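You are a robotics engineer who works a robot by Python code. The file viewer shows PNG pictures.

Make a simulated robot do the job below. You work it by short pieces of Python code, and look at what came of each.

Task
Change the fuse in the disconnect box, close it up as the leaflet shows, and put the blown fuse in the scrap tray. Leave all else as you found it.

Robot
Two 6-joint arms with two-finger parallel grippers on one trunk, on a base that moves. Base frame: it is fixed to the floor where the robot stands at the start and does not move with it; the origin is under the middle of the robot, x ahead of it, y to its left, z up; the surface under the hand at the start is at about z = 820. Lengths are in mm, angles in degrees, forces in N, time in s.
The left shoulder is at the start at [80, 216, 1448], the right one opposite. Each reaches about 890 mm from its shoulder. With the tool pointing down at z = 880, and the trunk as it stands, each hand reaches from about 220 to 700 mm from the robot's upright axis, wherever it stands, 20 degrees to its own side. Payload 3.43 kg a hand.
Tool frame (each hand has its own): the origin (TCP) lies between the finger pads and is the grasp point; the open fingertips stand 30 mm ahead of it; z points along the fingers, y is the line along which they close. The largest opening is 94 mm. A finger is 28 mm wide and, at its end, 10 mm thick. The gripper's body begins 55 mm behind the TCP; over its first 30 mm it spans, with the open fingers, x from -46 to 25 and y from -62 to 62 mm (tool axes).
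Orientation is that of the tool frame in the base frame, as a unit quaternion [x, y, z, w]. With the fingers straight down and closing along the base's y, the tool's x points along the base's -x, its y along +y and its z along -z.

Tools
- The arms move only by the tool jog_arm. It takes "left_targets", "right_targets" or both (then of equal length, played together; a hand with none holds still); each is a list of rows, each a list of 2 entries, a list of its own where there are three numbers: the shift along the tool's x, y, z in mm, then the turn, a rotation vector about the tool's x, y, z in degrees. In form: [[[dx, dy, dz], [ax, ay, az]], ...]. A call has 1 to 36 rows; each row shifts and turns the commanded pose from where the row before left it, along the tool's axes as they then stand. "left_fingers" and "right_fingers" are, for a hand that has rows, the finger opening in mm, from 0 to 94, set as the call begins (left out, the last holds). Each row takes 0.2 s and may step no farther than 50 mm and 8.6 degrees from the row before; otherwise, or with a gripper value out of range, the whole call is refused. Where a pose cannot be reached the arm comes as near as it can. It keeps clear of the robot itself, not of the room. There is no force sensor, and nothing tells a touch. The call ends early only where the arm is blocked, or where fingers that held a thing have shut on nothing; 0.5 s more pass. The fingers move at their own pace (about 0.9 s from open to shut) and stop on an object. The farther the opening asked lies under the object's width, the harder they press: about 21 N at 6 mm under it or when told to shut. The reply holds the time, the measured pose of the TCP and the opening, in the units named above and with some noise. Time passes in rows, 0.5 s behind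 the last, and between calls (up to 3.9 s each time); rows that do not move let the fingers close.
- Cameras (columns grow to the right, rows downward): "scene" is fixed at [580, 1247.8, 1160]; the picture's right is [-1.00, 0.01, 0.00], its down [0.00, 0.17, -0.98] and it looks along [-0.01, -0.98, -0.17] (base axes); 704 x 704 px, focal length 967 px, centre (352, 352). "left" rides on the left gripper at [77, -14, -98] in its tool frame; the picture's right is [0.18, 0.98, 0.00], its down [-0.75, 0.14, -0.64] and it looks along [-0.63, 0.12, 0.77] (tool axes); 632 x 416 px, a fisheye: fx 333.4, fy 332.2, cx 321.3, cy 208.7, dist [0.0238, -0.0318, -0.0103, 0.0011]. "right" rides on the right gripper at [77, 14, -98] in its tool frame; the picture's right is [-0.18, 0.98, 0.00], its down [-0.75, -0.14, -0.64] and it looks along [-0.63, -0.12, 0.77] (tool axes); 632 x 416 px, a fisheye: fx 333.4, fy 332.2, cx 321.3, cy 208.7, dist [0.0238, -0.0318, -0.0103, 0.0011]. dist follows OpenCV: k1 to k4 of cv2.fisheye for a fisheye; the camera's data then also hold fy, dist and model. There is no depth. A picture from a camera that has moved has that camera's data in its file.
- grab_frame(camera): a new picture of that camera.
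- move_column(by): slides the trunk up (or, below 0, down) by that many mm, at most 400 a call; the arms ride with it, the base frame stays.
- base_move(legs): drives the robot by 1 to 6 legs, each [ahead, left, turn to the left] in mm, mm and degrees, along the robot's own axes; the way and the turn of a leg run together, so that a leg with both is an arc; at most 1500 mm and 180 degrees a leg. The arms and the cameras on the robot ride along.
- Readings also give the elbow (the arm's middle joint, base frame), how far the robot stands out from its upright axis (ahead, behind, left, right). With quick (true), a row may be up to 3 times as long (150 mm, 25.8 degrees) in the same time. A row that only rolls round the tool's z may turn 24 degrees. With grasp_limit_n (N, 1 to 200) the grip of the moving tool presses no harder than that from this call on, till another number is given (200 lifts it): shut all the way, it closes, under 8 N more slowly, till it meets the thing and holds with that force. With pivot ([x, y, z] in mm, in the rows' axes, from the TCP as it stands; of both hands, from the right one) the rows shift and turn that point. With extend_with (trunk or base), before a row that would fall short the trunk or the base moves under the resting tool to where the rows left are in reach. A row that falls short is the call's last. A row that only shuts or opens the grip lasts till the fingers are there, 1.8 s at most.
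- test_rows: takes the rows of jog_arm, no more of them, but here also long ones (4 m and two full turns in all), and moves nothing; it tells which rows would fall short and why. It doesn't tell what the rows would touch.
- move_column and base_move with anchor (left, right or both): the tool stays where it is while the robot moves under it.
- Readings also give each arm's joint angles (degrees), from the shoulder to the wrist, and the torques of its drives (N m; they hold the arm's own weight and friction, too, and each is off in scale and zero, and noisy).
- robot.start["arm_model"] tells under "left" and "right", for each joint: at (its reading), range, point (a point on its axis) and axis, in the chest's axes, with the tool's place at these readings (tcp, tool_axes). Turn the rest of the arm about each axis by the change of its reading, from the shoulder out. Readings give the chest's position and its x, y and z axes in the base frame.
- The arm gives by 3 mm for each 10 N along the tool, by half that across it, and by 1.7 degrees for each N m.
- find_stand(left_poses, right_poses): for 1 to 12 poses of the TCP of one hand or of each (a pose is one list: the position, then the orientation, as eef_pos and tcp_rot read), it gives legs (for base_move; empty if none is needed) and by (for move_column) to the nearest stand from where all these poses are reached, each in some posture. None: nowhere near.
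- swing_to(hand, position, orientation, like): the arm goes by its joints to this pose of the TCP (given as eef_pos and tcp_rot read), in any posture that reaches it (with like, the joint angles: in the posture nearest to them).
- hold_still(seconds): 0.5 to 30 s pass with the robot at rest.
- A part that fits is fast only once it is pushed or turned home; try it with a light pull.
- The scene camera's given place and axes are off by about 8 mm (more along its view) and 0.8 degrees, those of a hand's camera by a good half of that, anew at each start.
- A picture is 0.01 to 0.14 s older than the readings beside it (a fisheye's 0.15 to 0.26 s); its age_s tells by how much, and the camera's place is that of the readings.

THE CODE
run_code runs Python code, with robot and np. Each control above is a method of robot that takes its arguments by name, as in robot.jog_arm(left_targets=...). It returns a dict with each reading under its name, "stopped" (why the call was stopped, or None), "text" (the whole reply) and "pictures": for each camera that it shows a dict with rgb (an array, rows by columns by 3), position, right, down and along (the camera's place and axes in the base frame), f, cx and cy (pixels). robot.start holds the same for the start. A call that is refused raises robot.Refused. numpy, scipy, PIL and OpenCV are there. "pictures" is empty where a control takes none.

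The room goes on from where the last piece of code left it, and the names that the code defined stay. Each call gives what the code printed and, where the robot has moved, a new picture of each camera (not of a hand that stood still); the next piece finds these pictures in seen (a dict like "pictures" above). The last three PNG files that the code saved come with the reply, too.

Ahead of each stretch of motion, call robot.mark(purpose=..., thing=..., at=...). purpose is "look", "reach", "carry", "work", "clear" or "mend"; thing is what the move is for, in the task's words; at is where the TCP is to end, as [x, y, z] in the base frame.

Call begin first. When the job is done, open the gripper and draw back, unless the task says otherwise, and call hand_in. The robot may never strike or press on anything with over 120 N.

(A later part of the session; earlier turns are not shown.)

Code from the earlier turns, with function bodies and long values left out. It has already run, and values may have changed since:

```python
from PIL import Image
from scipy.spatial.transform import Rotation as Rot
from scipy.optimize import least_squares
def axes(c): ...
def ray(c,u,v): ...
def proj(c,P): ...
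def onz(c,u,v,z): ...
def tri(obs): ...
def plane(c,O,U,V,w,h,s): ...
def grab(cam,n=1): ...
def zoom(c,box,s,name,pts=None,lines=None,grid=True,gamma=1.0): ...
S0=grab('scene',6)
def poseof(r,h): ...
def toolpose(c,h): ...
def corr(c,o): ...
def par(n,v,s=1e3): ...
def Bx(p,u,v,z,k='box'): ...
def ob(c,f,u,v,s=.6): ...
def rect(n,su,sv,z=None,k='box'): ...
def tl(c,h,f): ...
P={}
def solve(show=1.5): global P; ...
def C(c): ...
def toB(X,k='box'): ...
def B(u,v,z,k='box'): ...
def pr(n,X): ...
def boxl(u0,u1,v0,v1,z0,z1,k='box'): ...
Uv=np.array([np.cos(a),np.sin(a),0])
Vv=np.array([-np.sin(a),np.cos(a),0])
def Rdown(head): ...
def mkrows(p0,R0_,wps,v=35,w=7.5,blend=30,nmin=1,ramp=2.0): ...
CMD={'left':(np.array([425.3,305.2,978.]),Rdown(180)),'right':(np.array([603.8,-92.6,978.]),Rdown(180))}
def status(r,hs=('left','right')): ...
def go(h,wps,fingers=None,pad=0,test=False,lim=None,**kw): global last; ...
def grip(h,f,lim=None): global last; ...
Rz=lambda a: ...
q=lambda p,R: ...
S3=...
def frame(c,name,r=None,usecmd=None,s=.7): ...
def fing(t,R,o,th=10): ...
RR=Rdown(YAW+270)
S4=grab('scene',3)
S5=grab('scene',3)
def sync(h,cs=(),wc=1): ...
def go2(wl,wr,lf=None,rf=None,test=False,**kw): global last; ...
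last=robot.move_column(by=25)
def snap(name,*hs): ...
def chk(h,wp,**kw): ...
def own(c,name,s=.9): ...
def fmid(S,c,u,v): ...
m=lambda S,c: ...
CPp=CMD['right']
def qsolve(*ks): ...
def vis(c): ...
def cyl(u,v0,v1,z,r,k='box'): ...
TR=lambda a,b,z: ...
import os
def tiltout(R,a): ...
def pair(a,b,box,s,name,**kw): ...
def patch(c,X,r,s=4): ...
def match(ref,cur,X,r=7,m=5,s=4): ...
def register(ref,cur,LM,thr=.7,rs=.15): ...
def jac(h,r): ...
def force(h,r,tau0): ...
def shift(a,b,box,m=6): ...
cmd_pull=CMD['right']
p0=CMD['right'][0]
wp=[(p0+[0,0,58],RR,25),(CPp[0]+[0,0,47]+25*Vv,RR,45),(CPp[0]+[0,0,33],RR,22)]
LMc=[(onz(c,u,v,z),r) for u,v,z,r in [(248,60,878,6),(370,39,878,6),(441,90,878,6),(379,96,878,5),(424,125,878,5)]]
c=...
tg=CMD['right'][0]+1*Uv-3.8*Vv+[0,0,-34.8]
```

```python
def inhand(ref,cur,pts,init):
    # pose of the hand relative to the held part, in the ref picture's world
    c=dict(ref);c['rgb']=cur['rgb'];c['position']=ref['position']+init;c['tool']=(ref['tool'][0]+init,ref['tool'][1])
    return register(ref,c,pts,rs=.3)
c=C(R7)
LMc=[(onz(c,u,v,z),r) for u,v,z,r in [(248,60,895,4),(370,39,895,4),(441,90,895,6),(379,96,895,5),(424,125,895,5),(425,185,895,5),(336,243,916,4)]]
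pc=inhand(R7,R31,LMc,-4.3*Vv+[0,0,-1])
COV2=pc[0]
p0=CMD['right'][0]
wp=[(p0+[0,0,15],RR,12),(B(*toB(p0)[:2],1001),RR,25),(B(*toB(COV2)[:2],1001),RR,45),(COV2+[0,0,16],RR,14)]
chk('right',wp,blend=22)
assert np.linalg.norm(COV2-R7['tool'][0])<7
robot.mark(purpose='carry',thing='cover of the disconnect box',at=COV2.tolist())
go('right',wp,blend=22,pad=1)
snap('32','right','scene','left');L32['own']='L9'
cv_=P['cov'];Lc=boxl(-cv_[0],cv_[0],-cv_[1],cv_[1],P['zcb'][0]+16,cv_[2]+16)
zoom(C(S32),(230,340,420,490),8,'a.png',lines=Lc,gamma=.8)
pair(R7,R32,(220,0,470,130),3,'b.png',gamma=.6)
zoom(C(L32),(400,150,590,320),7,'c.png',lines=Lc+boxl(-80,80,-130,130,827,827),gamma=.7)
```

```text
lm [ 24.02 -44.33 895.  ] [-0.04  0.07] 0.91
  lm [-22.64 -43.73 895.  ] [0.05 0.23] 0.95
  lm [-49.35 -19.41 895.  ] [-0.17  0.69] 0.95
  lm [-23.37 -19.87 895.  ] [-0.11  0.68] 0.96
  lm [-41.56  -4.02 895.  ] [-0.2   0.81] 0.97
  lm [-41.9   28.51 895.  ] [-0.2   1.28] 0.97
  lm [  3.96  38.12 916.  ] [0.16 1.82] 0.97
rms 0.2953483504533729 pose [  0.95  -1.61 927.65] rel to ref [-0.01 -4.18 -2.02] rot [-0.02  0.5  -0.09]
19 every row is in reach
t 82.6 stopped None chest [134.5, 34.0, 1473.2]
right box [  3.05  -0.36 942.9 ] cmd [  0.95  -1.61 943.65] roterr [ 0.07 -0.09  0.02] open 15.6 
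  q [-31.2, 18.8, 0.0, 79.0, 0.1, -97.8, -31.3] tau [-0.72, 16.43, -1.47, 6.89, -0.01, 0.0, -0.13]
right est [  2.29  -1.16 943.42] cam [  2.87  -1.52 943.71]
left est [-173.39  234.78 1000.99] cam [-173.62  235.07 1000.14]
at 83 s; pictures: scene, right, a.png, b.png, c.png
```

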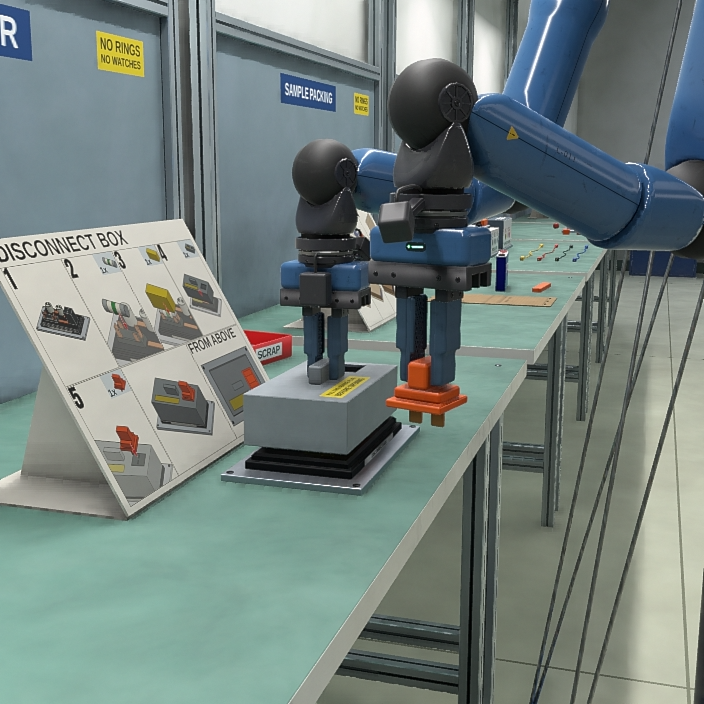

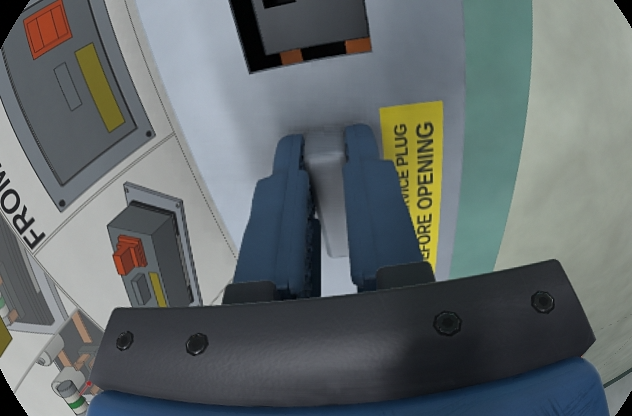

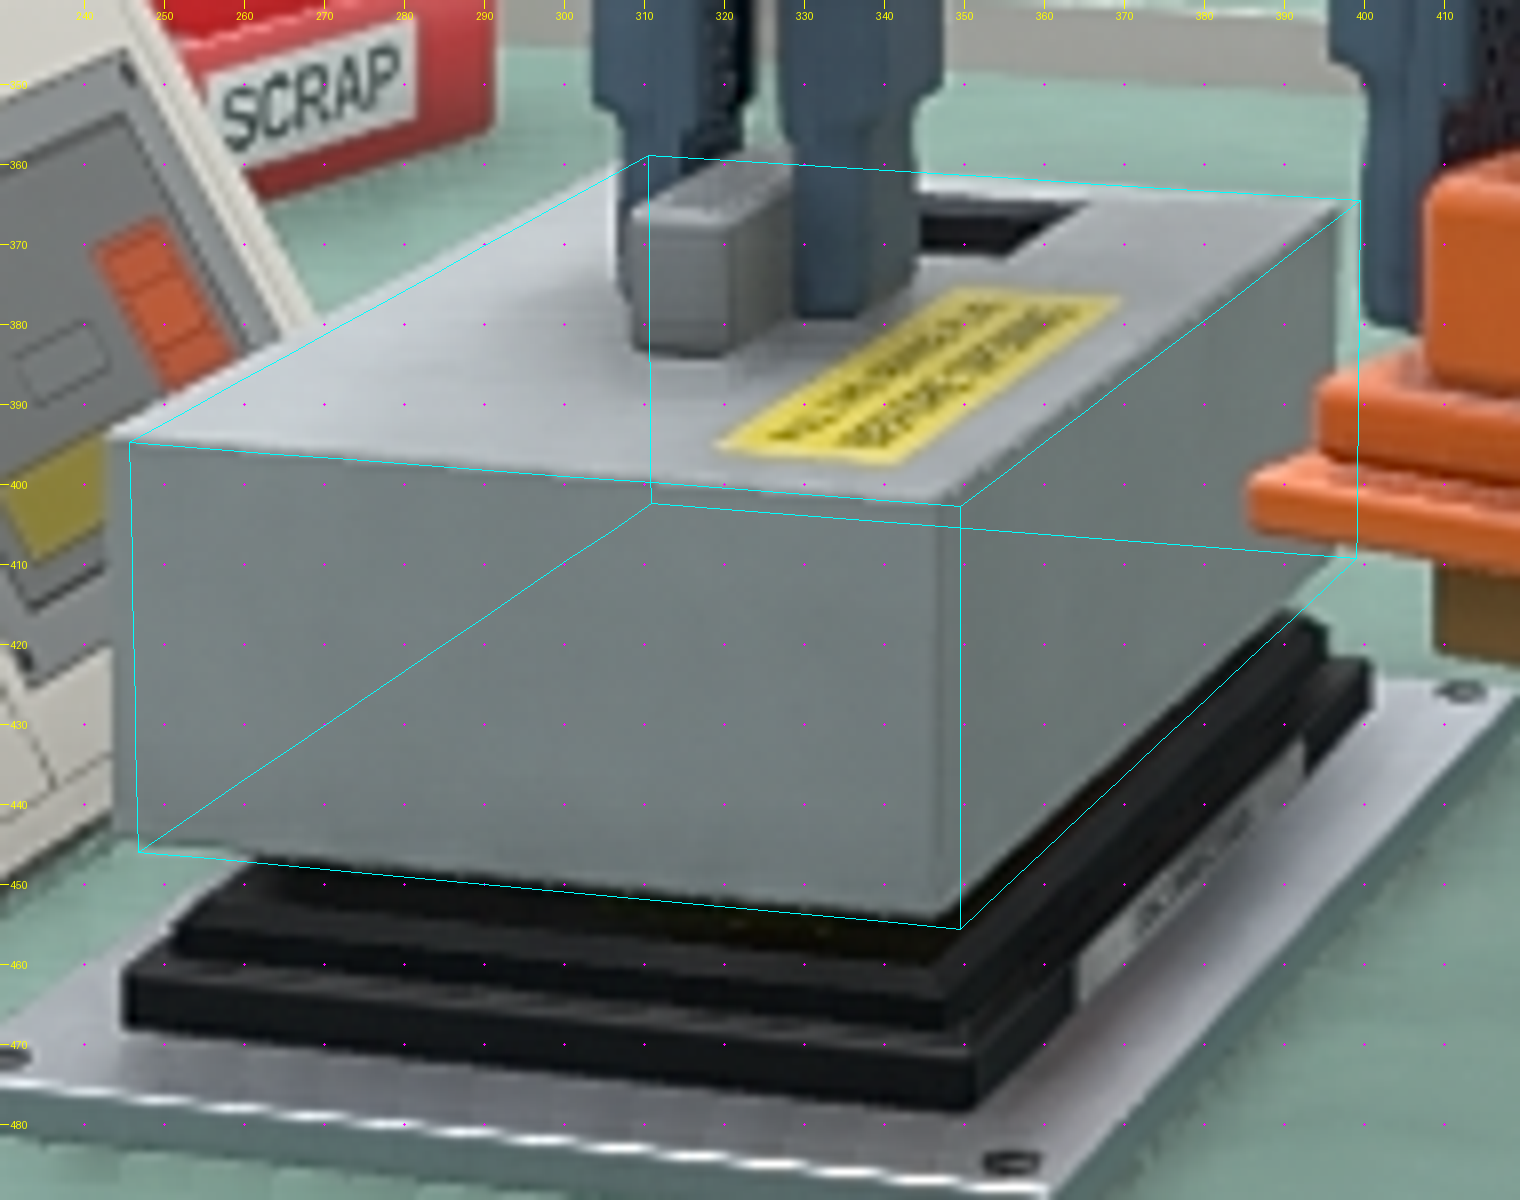

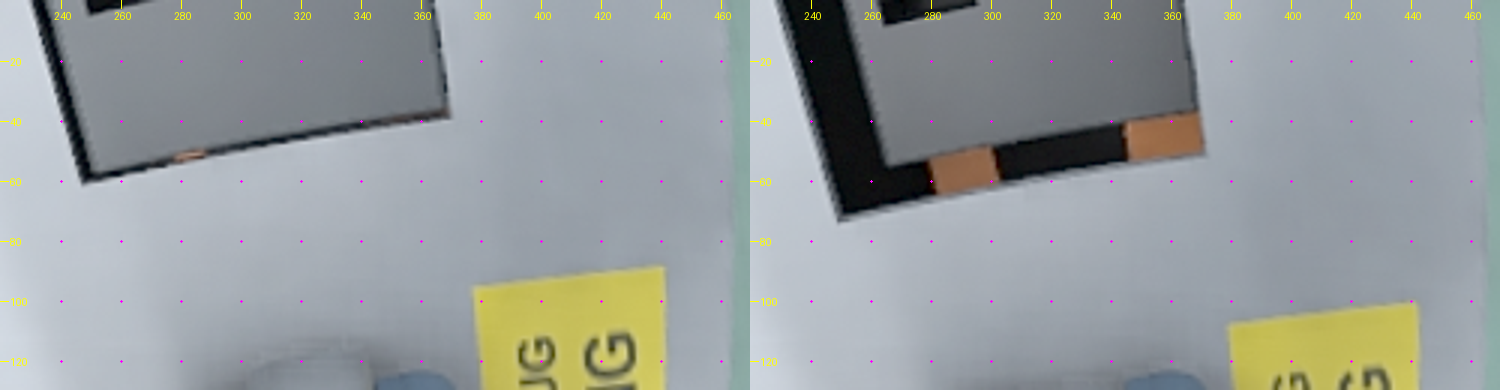

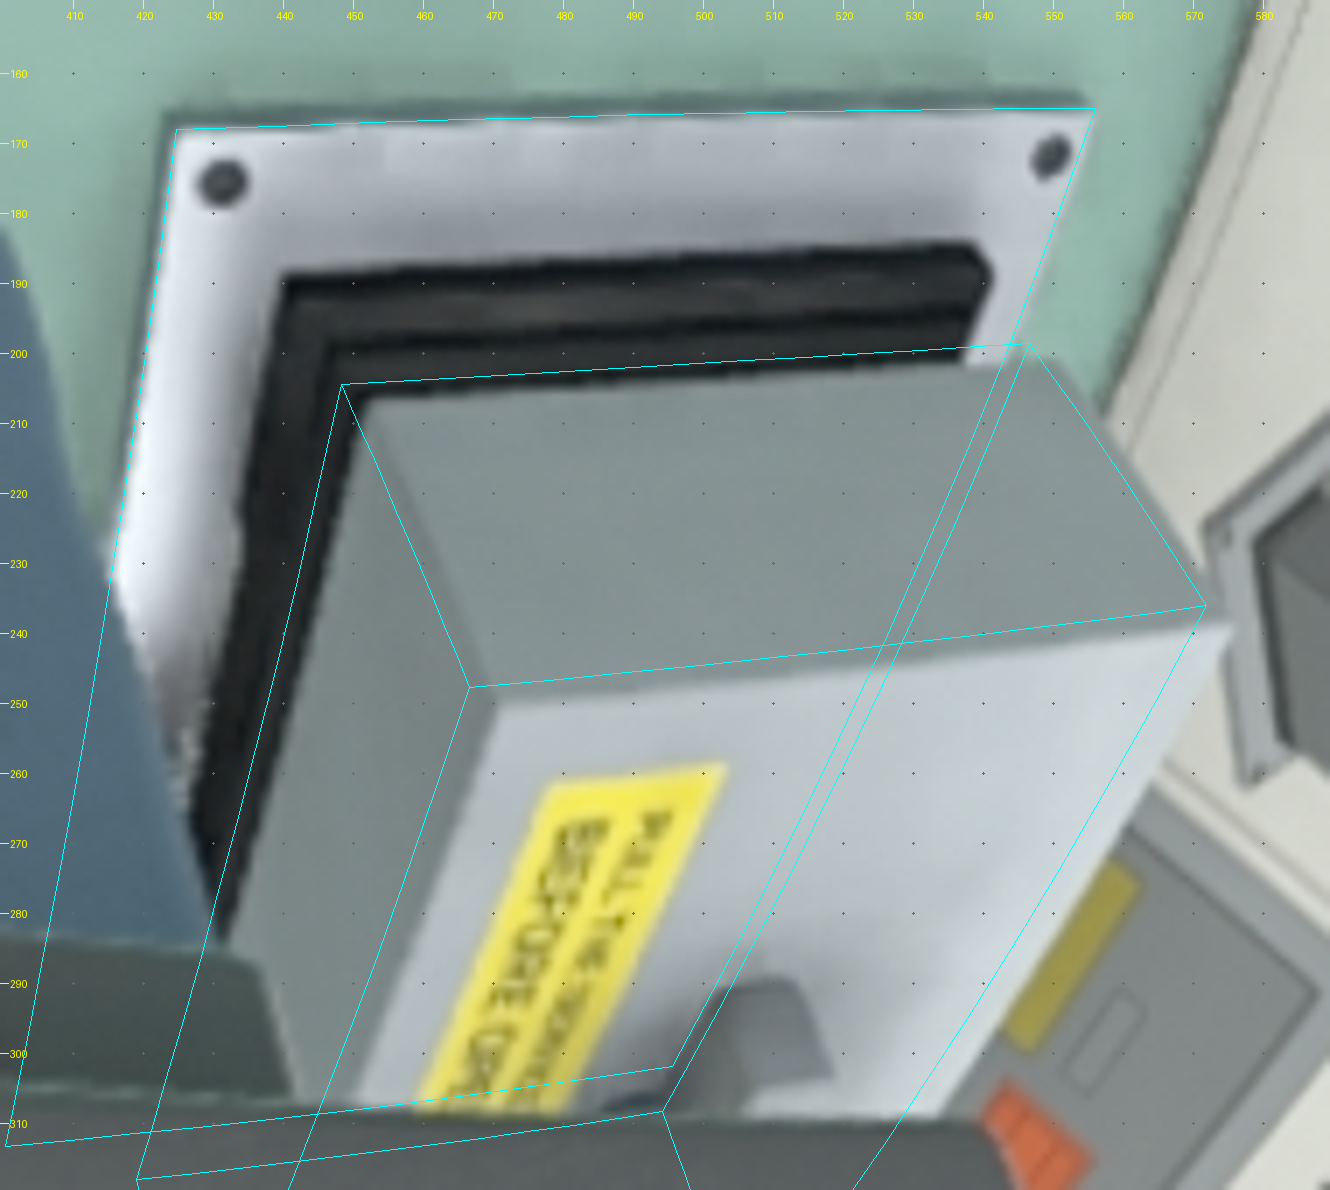

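```python
top=lambda a,b:B(a*cv_[0],b*cv_[1],cv_[2]);bot=lambda a,b:B(a*cv_[0],b*cv_[1],P['zcb'][0]);lb=lambda i,j:B(P['lab'][i],P['lab'][j],cv_[2])
s0,s1,l0,l1=C(S0),C(S32),C(L6),C(L32)
D=[(s0,s1,top(1,1),(246.5,409.7),(242.7,394)),(s0,s1,top(-1,1),(350,418),(346.7,402)),(s0,s1,top(-1,-1),(399.3,377),(396.5,364.5)),(s0,s1,bot(1,1),(246.7,459.5),(243.5,443.7)),(s0,s1,bot(-1,1),(350,470.5),(347,454.5)),
(s0,s1,lb(1,3),(321.3,411.3),(318.5,395.5)),(s0,s1,lb(0,3),(344.5,413.3),(341.5,397.7)),(s0,s1,lb(1,2),(351.7,389),(349,375.2)),(s0,s1,lb(0,2),(373,390.5),(370.3,376.7)),
(l0,l1,top(-1,1),(460.5,235.3),(470.5,250.3)),(l0,l1,top(1,1),(563.7,225.8),(575.5,238.3)),(l0,l1,bot(-1,1),(443,195.3),(451.7,206.5)),(l0,l1,lb(0,3),(467,245.8),(477.5,261)),(l0,l1,lb(1,3),(492.8,244),(503.7,258.3))]
cen=B(0,0,837.2)
mv=lambda x,X:cen+x[0]*Uv+x[1]*Vv+[0,0,x[2]]+Rot.from_rotvec(np.radians(x[3]*Uv+x[4]*Vv+[0,0,x[5]])).apply(X-cen)
f=lambda x:np.concatenate([(proj(b,mv(x,X))-q1)-(proj(a,X)-q0) for a,b,X,q0,q1 in D])
sol=least_squares(f,np.zeros(6));xc=sol.x;print(xc,np.sqrt((sol.fun**2).mean()))
print('screws',[(proj(l0,B(a*P['scr'][0],P['scr'][1],P['scr'][2]))-q0,proj(l1,B(a*P['scr'][0],P['scr'][1],P['scr'][2]))-q1) for a,q0,q1 in [(-1,(431,175.5),(431.4,175.7)),(1,(549.3,172),(549.7,171.8))]])
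# tower corner seen through the hole
print('tower',toB(onz(C(R7),250,57.5,894.5)),toB(onz(C(R32),265,55,894.5)),'hole',toB(onz(C(R7),247,61.5,895.1)),toB(onz(C(R32),248.5,74,895.1+16.2)))
```

```text
[ 4.56 -1.92 16.25  0.47 -0.11  0.11] 0.44111777737064706
screws [(array([-0.14,  0.02]), array([ 0.21, -0.74])), (array([-0.34,  0.11]), array([-0.21, -0.43]))]
tower [ 23.12 -45.02 894.5 ] [ 21.85 -45.36 894.5 ] hole [ 24.54 -43.85 895.1 ] [ 26.44 -42.96 911.3 ]
at 83 s; pictures: none, as the robot has not moved
```

```python
zoom(R7,(235,0,385,85),10,'t1.png',gamma=.7);zoom(R32,(235,0,385,85),10,'t2.png',gamma=.7)
Image.fromarray(np.vstack([np.array(Image.open(n)) for n in ('t1.png','t2.png')])).save('a.png');os.remove('t1.png');os.remove('t2.png')
def lowered(c,dz): d=dict(c);d['position']=c['position']-[0,0,dz];return d
for X in (B(-72,122,828),B(72,122,828),B(-58,104,830)): print('static',match(l0,l1,X,9,4))
for dz in (16,17,18):
    print(dz,'left',match(l0,lowered(l1,dz),B(-35,75,895),20,9),'scene',match(C(S6),lowered(s1,dz),B(-35,75,895),22,12),match(C(S6),lowered(s1,dz),B(-40,-10,895),16,12))
print(R32['age_s'],L32['age_s'],S32['age_s'])
```

```text
static (array([-0.31, -0.71]), np.float32(0.9874773))
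static (array([ 0.06, -0.71]), np.float32(0.9911591))
static (array([ 0.01, -0.94]), np.float32(0.9618636))
16 left (array([ 5.59, -5.15]), np.float32(0.91843766)) scene (array([ 4.55, -3.11]), np.float32(0.93831235)) (array([ 4.01, -1.53]), np.float32(0.86892027))
17 left (array([ 4.82, -3.82]), np.float32(0.9202221)) scene (array([3.27, 0.82]), np.float32(0.9390349)) (array([2.71, 2.73]), np.float32(0.8687251))
18 left (array([ 4.08, -2.5 ]), np.float32(0.92110574)) scene (array([1.96, 4.76]), np.float32(0.93802047)) (array([1.4, 7. ]), np.float32(0.8673344))
0.226 0.237 0.075
at 83 s; pictures: a.png
```

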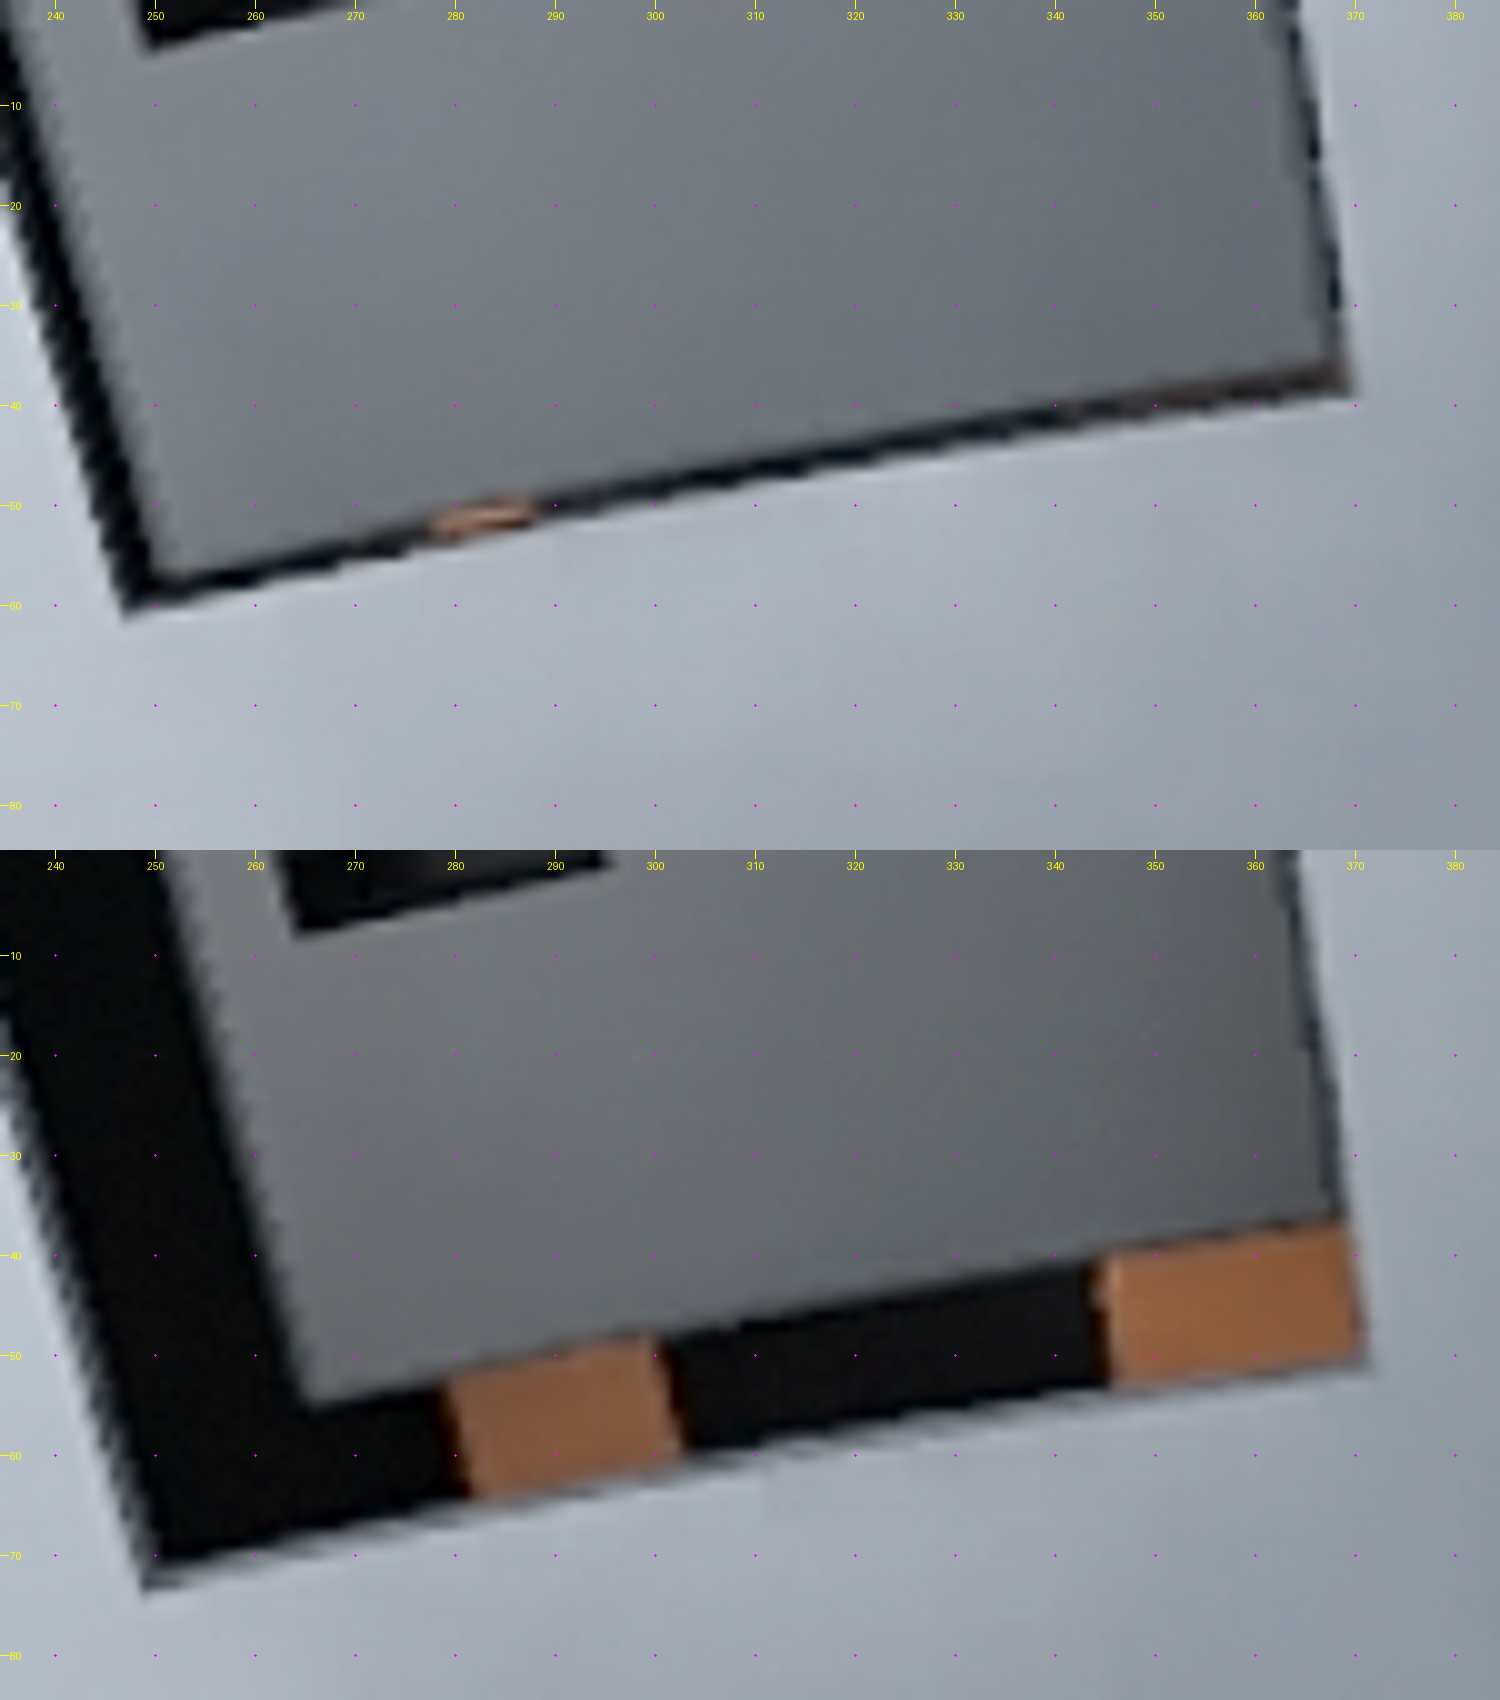

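```python
p0=CMD['right'][0]-3.4*Uv-.1*Vv
Rc=Rot.from_rotvec(np.radians(-.35*Uv)).as_matrix()@CMD['right'][1]
tg=p0+[0,0,-22]
robot.mark(purpose='work',thing='cover of the disconnect box',at=tg.tolist())
go('right',[(p0+[0,0,-3.5],Rc,4),(tg,Rc,5)],ramp=1,blend=1,pad=1)
cmd_press=CMD['right']
tauC=np.array([-.4,15.8,-1.5,6.3,0,-.1,-.17])
print('press',force('right',last,tauC))
snap('33','right','scene','left');L33['own']='L9'
print('cover in scene',shift(S6,S33,(240,400,275,466)),shift(S6,S33,(325,398,375,474)),shift(S6,S33,(350,370,390,400)))
pair(S6,S33,(235,360,405,490),5,'a.png',gamma=.8)
pair(L6,L33,(420,170,580,310),5,'b.png',gamma=.8)
```

```text
t 84.0 stopped None chest [131.5, 33.8, 1473.6]
right box [ -1.3   -2.51 926.7 ] cmd [ -1.11  -1.27 921.42] roterr [-0.07 -0.02  0.03] open 15.6 
  q [-31.6, 18.8, 0.0, 76.1, -0.2, -95.1, -30.9] tau [-0.5, 10.13, -1.55, 3.55, 0.11, -0.13, -0.15]
press [-0.43  0.22 -9.38]
right est [ -0.92  -1.97 925.52] cam [ -0.36  -2.11 928.44]
left est [-173.42  234.15 1000.38] cam [-174.11  235.17  999.36]
cover in scene (np.float64(0.2), np.float64(0.0), 1.0) (np.float64(0.2), np.float64(0.0), 0.99) (np.float64(0.2), np.float64(0.0), 0.97)
at 84 s; pictures: scene, right, a.png, b.png
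```

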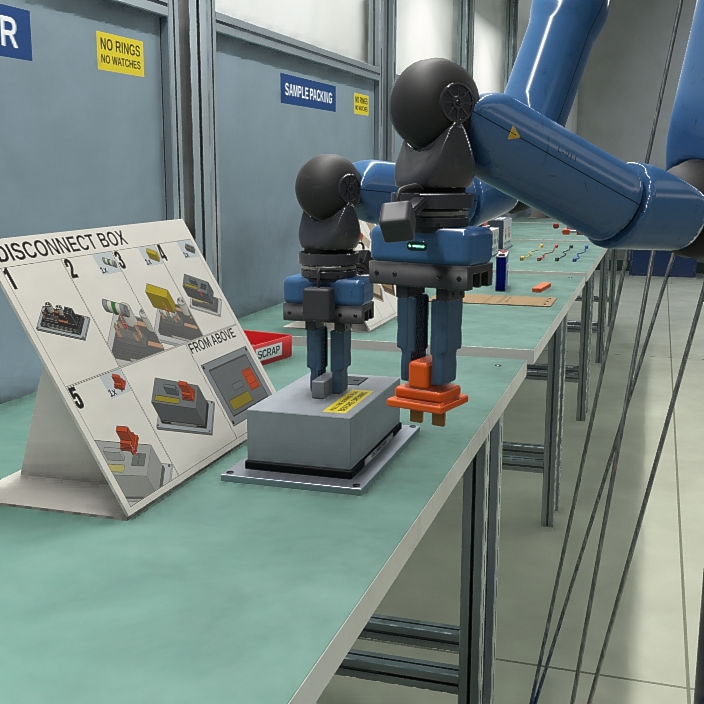

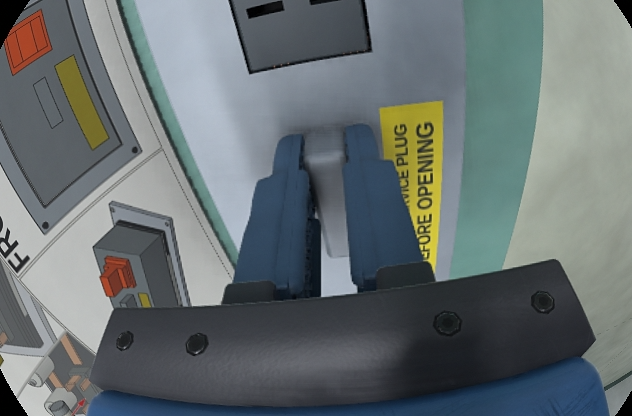

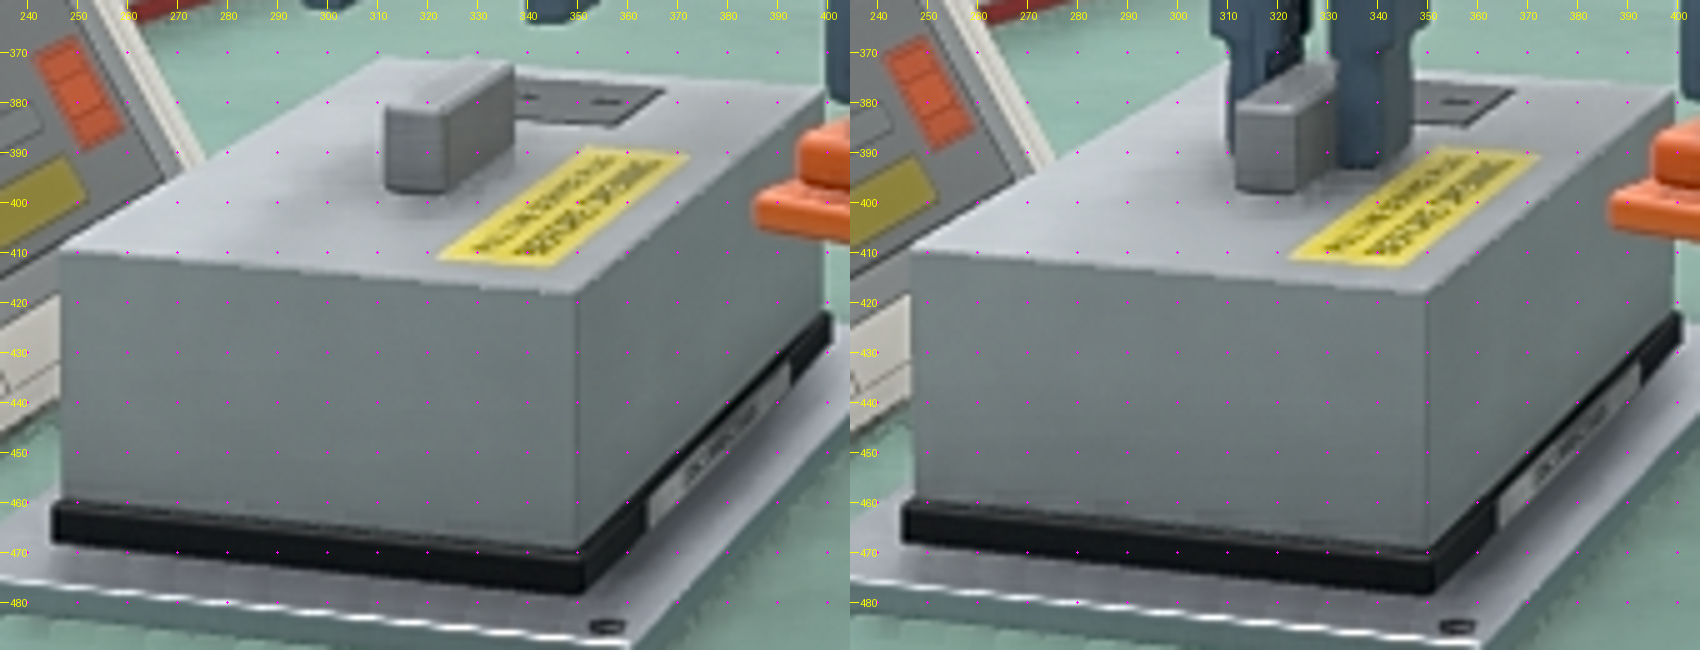

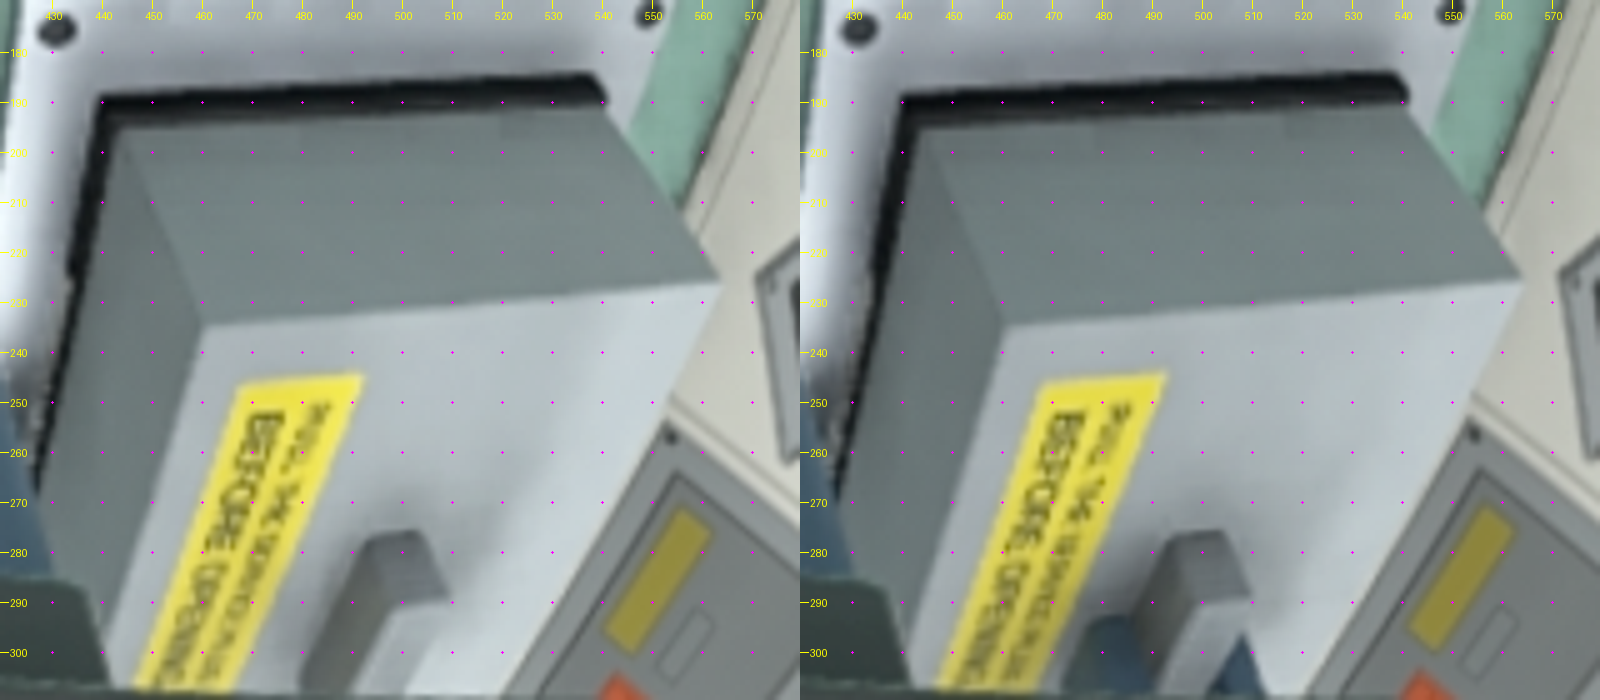

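```python
CMD['right']=cmd_press
tg=cmd_press[0]+[0,0,7.0]
robot.mark(purpose='work',thing='cover of the disconnect box (light pull)',at=tg.tolist())
go('right',[(tg,None)],v=3,ramp=0,pad=1)
cmd_pull=CMD['right']
print('pull',force('right',last,tauC))
snap('34','right','scene')
print('cover in scene',shift(S6,S34,(240,400,275,455)),shift(S6,S34,(325,398,375,440)),'slots',shift(R33,R34,(240,6,300,30)),'label',shift(R33,R34,(385,92,450,130)))
```

```text
t 84.9 stopped None chest [133.8, 35.1, 1472.5]
right box [ -1.1   -1.19 927.6 ] cmd [ -1.11  -1.27 928.42] roterr [0.05 0.21 0.03] open 15.6 
  q [-31.6, 18.6, 0.0, 76.6, -0.3, -95.5, -30.8] tau [-0.74, 16.86, -1.51, 6.54, -0.08, -0.17, -0.13]
pull [-0.12 -0.29  1.41]
right est [ -1.18  -1.14 928.  ] cam [ -1.34  -0.96 927.97]
cover in scene (np.float64(0.4), np.float64(-0.2), 0.99) (np.float64(0.2), np.float64(0.0), 0.98) slots (np.float64(-0.8), np.float64(0.4), 0.99) label (np.float64(0.0), np.float64(0.0), 1.0)
at 85 s; pictures: scene
```

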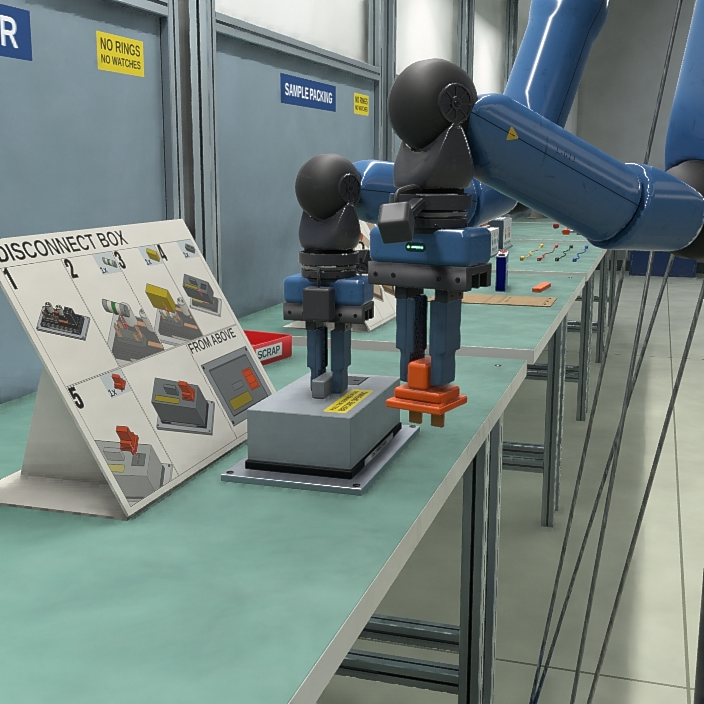

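```python
for nm,Sx in (('S0',S0),('S5',S5),('S7',S7),('S33',S33),('S34',S34)):
    print(nm,shift(S6,Sx,(250,400,275,425)),shift(S6,Sx,(325,398,375,440)),shift(S6,Sx,(240,402,252,450)))
print('shield on first grip',shift(S10,S11,(299,415,340,460)),'fuse',shift(S14,S15,(314,420,331,429)),'plug',shift(S3,S4,(340,367,374,386)))
ims=[]
for c,b in ((R6,(245,0,375,45)),(R7,(240,25,370,70)),(R33,(243,35,373,80)),(R34,(243,35,373,80))):
    zoom(c,(b[0],b[1],b[2]+5,b[3]),8,'t1.png',gamma=.7);ims.append(np.array(Image.open('t1.png')))
os.remove('t1.png');Image.fromarray(np.vstack(ims)).save('a.png')
```

```text
S0 (np.float64(0.0), np.float64(0.0), 1.0) (np.float64(0.0), np.float64(0.0), 0.99) (np.float64(0.0), np.float64(0.0), 1.0)
S5 (np.float64(0.0), np.float64(0.0), 1.0) (np.float64(0.0), np.float64(0.0), 0.99) (np.float64(0.0), np.float64(0.0), 1.0)
S7 (np.float64(-0.4), np.float64(-0.2), 0.99) (np.float64(-0.8), np.float64(-0.2), 0.97) (np.float64(-0.6), np.float64(0.2), 0.97)
S33 (np.float64(0.2), np.float64(0.0), 1.0) (np.float64(0.2), np.float64(0.0), 0.98) (np.float64(0.0), np.float64(0.0), 0.99)
S34 (np.float64(0.4), np.float64(-0.2), 1.0) (np.float64(0.2), np.float64(0.0), 0.98) (np.float64(0.2), np.float64(0.0), 0.99)
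shield on first grip (np.float64(0.0), np.float64(0.2), 0.98) fuse (np.float64(0.0), np.float64(0.2), 0.93) plug (np.float64(0.4), np.float64(0.2), 0.92)
at 85 s; pictures: a.png
```

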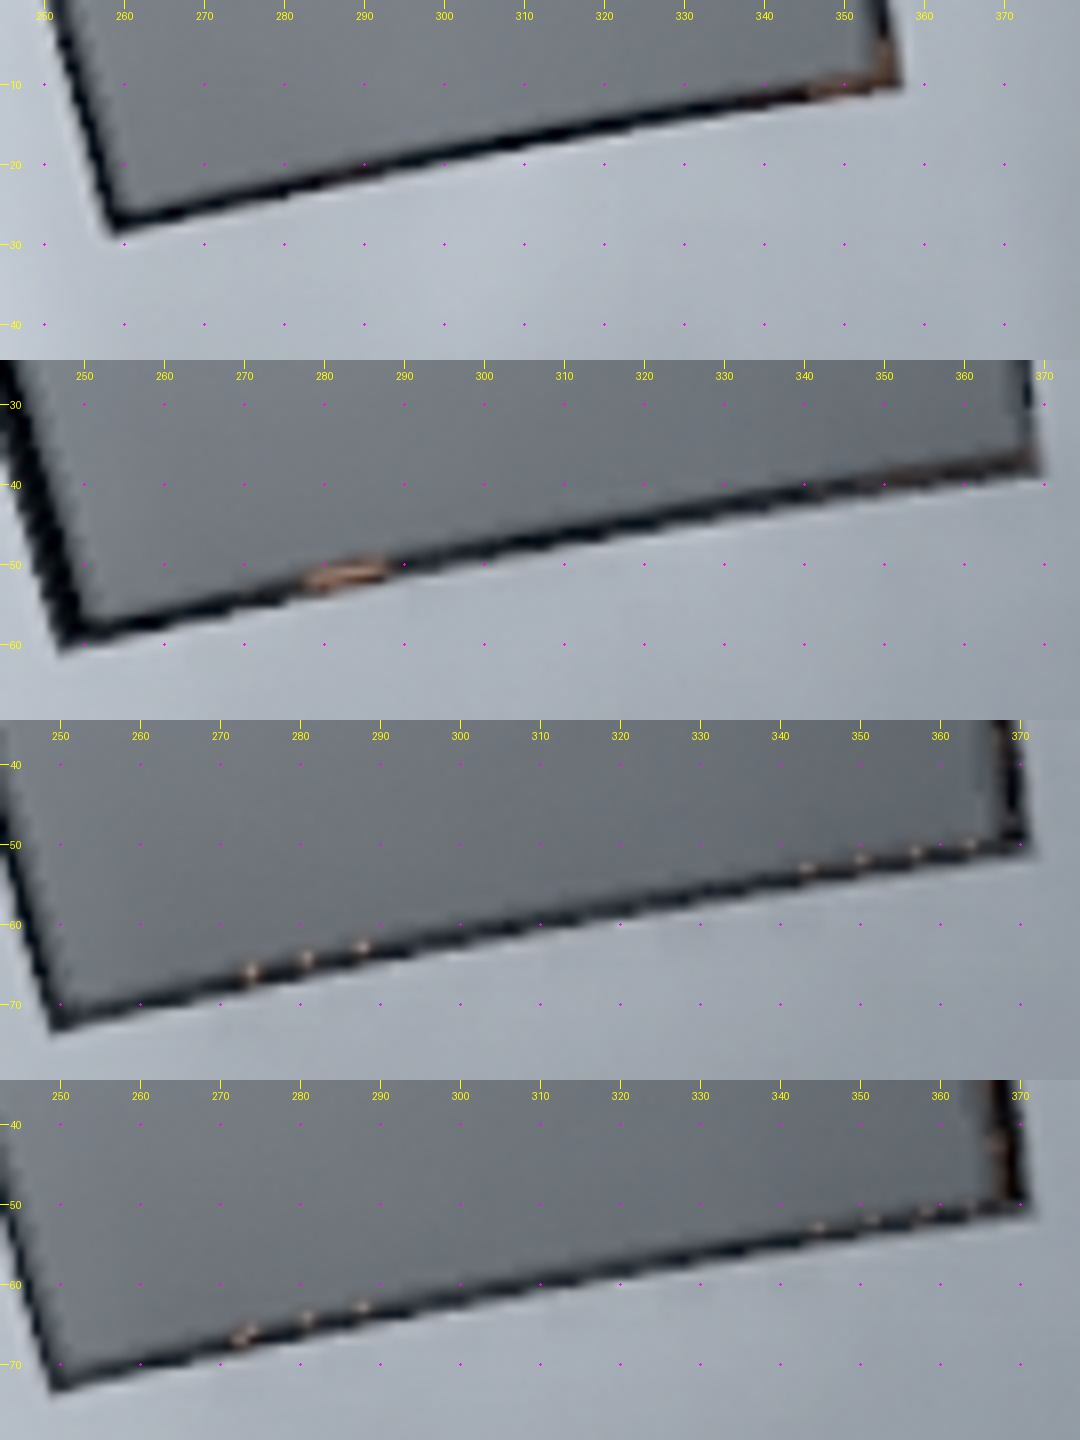

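```python
CMD['right']=cmd_pull
tg=cmd_pull[0]+.3*Uv+[0,0,-13.5]
robot.mark(purpose='work',thing='cover of the disconnect box (press home)',at=tg.tolist())
go('right',[(tg,None)],v=4.5,ramp=0,pad=1)
cmd_press=CMD['right']
print('press',force('right',last,tauC))
snap('35','right','scene')
print('cover in scene',shift(S6,S35,(250,400,275,425)),shift(S6,S35,(325,398,375,440)),'slots',shift(R33,R35,(240,6,300,30)),'label',shift(R33,R35,(385,92,450,130)))
```

```text
t 86.1 stopped None chest [128.6, 33.1, 1473.9]
right box [ -0.59  -1.13 927.6 ] cmd [ -0.81  -1.27 914.92] roterr [ 0.09 -0.04  0.03] open 15.6 
  q [-31.6, 19.1, 0.0, 75.4, -0.3, -94.8, -31.0] tau [-0.72, 6.48, -1.6, 0.92, -0.1, 0.75, -0.1]
press [  3.15   1.51 -20.8 ]
right est [ -0.58  -1.01 923.41] cam [ -0.32  -0.64 927.71]
cover in scene (np.float64(0.2), np.float64(0.0), 1.0) (np.float64(0.2), np.float64(0.2), 0.98) slots (np.float64(-0.6), np.float64(-1.0), 1.0) label (np.float64(0.0), np.float64(0.0), 1.0)
at 86 s; pictures: scene
```

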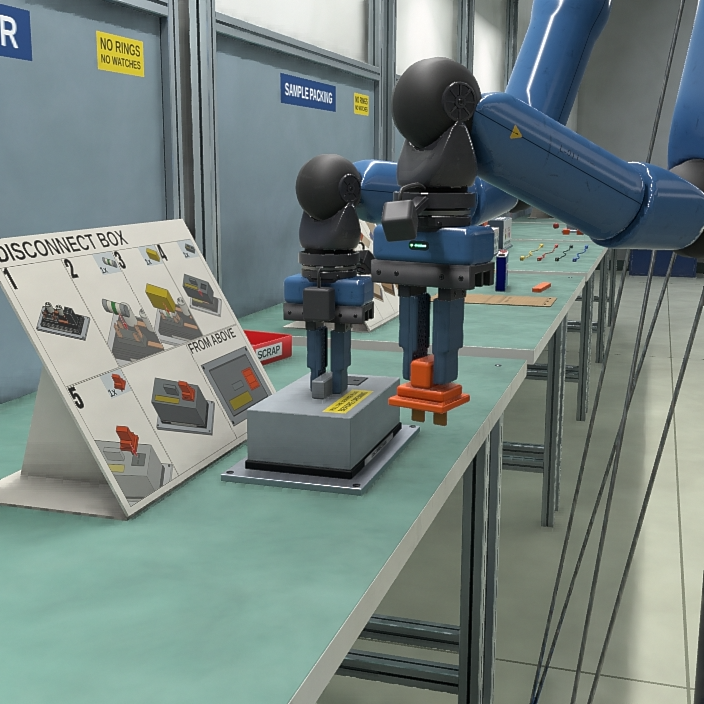

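```python
CMD['right']=cmd_press
tg=cmd_press[0]+[0,0,14.6]
robot.mark(purpose='work',thing='cover of the disconnect box (light pull)',at=tg.tolist())
go('right',[(tg+[0,0,-3],None,6),(tg,None,2)],blend=0.1,ramp=0,pad=1)
cmd_pull=CMD['right']
print('pull',force('right',last,tauC))
snap('36','right','scene')
print('cover in scene',shift(S6,S36,(250,400,275,425)),shift(S6,S36,(325,398,375,440)),'slots',shift(R35,R36,(240,6,300,30)),'label',shift(R33,R36,(385,92,450,130)))
pair(S35,S36,(235,360,405,490),5,'a.png',gamma=.8)
```

```text
t 87.3 stopped None chest [133.6, 34.9, 1472.4]
right box [ -0.67  -2.52 930.5 ] cmd [ -0.81  -1.27 929.52] roterr [0.02 0.05 0.03] open 15.6 
  q [-31.6, 18.6, 0.0, 77.1, -0.3, -96.0, -30.9] tau [-0.49, 16.84, -1.54, 6.67, -0.09, -0.14, -0.16]
pull [ 0.04 -0.33  1.58]
right est [ -0.84  -2.1  930.2 ] cam [ -1.06  -2.51 930.57]
cover in scene (np.float64(0.2), np.float64(-3.0), 0.99) (np.float64(0.2), np.float64(-3.0), 0.98) slots (np.float64(2.4), np.float64(0.4), 0.99) label (np.float64(0.0), np.float64(0.0), 1.0)
at 87 s; pictures: scene, right, a.png
```

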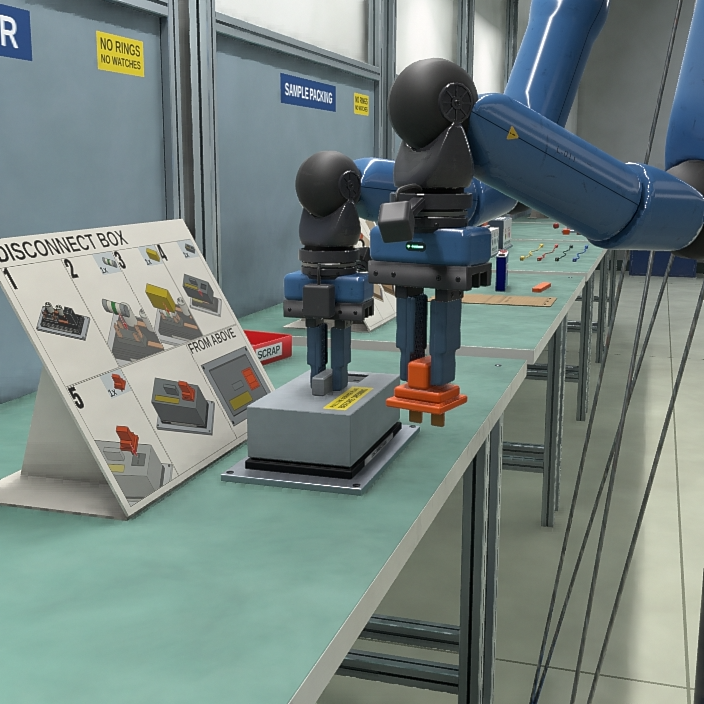

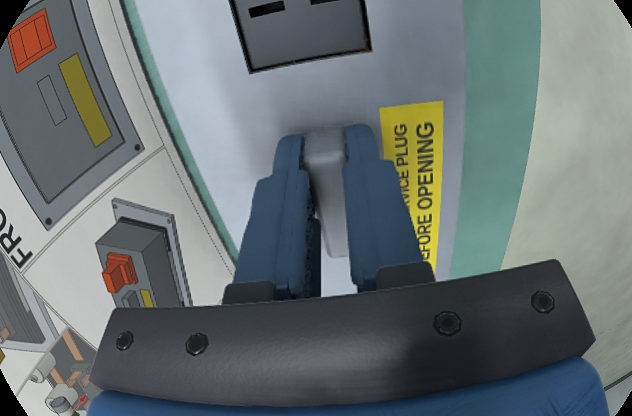

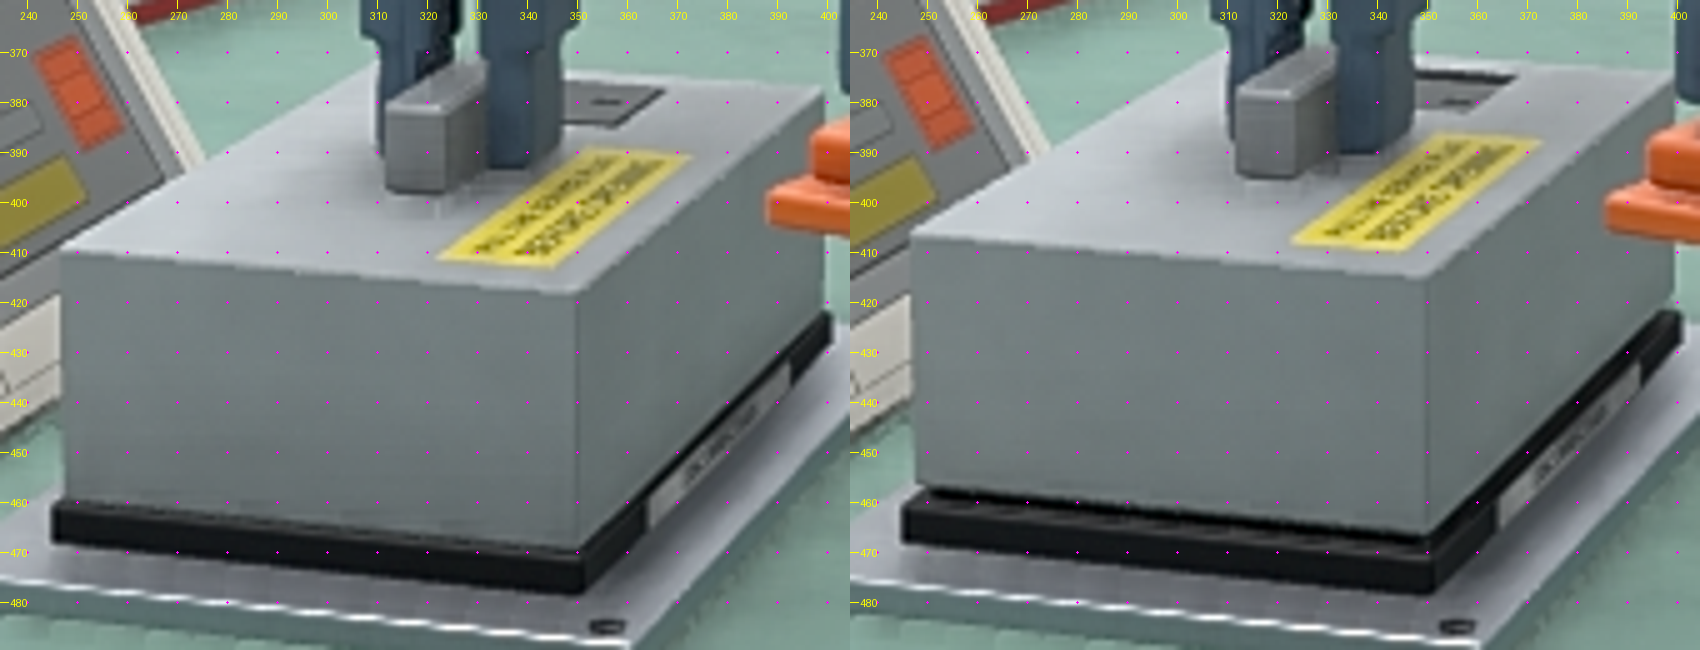

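```python
CMD['right']=cmd_pull
seat=cmd_pull[0]+[0,0,-3.2]+.2*Uv
robot.mark(purpose='work',thing='cover of the disconnect box (press home)',at=seat.tolist())
go('right',[(seat+[0,0,16],None)],v=7,ramp=0)
go('right',[(seat+[0,0,-11.5],None)],v=5,ramp=0,pad=1)
print('press',force('right',last,tauC));cmd_press=CMD['right']
snap('37','right','scene');CMD['right']=cmd_press
print('cover in scene',shift(S6,S37,(250,400,275,425)),shift(S6,S37,(325,398,375,440)),'slots',shift(R33,R37,(240,6,300,30)),'label',shift(R33,R37,(385,92,450,130)))
go('right',[(seat+[0,0,-1.2],None)],v=5,ramp=0)
print('eased',force('right',last,tauC));cmd_pull=CMD['right']
snap('38','right','scene')
print('cover in scene',shift(S6,S38,(250,400,275,425)),shift(S6,S38,(325,398,375,440)),'slots',shift(R33,R38,(240,6,300,30)),'label',shift(R33,R38,(385,92,450,130)))
```

```text
t 88.0 stopped None chest [133.6, 34.8, 1472.4]
right box [ -0.02  -1.26 942.8 ] cmd [ -0.61  -1.27 942.32] roterr [0.02 0.05 0.03] open 15.6 
  q [-31.6, 18.8, 0.0, 78.9, -0.3, -98.0, -30.9] tau [0.0, 16.91, -1.55, 6.65, 0.04, -0.07, -0.23]
t 89.5 stopped None chest [129.5, 31.7, 1472.8]
right box [ -0.72  -2.01 926.9 ] cmd [ -0.61  -1.27 914.82] roterr [0.02 0.05 0.03] open 15.6 
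  q [-31.5, 19.1, 0.0, 75.4, -0.3, -94.7, -31.0] tau [-0.61, 5.87, -1.56, 0.14, 0.4, 1.26, -0.23]
press [  4.12   4.22 -24.89]
right est [ -0.64  -1.56 922.98] cam [ -0.58  -1.4  927.22]
cover in scene (np.float64(0.0), np.float64(0.0), 1.0) (np.float64(0.0), np.float64(0.0), 0.98) slots (np.float64(0.6), np.float64(-0.4), 1.0) label (np.float64(0.0), np.float64(0.0), 1.0)
t 90.5 stopped None chest [134.0, 33.8, 1472.0]
right box [ -0.75  -1.6  926.8 ] cmd [ -0.61  -1.27 925.12] roterr [ 0.09 -0.04  0.03] open 15.6 
  q [-31.6, 18.6, 0.0, 76.4, -0.2, -95.1, -30.9] tau [-1.17, 14.13, -1.53, 5.59, 0.22, -0.11, -0.13]
eased [-0.62  0.85 -2.53]
right est [ -0.67  -1.3  926.35] cam [ -0.66  -1.02 927.12]
cover in scene (np.float64(0.0), np.float64(0.0), 1.0) (np.float64(0.0), np.float64(0.0), 0.98) slots (np.float64(0.4), np.float64(-0.8), 1.0) label (np.float64(0.2), np.float64(0.2), 0.99)
at 91 s; pictures: scene, right
```

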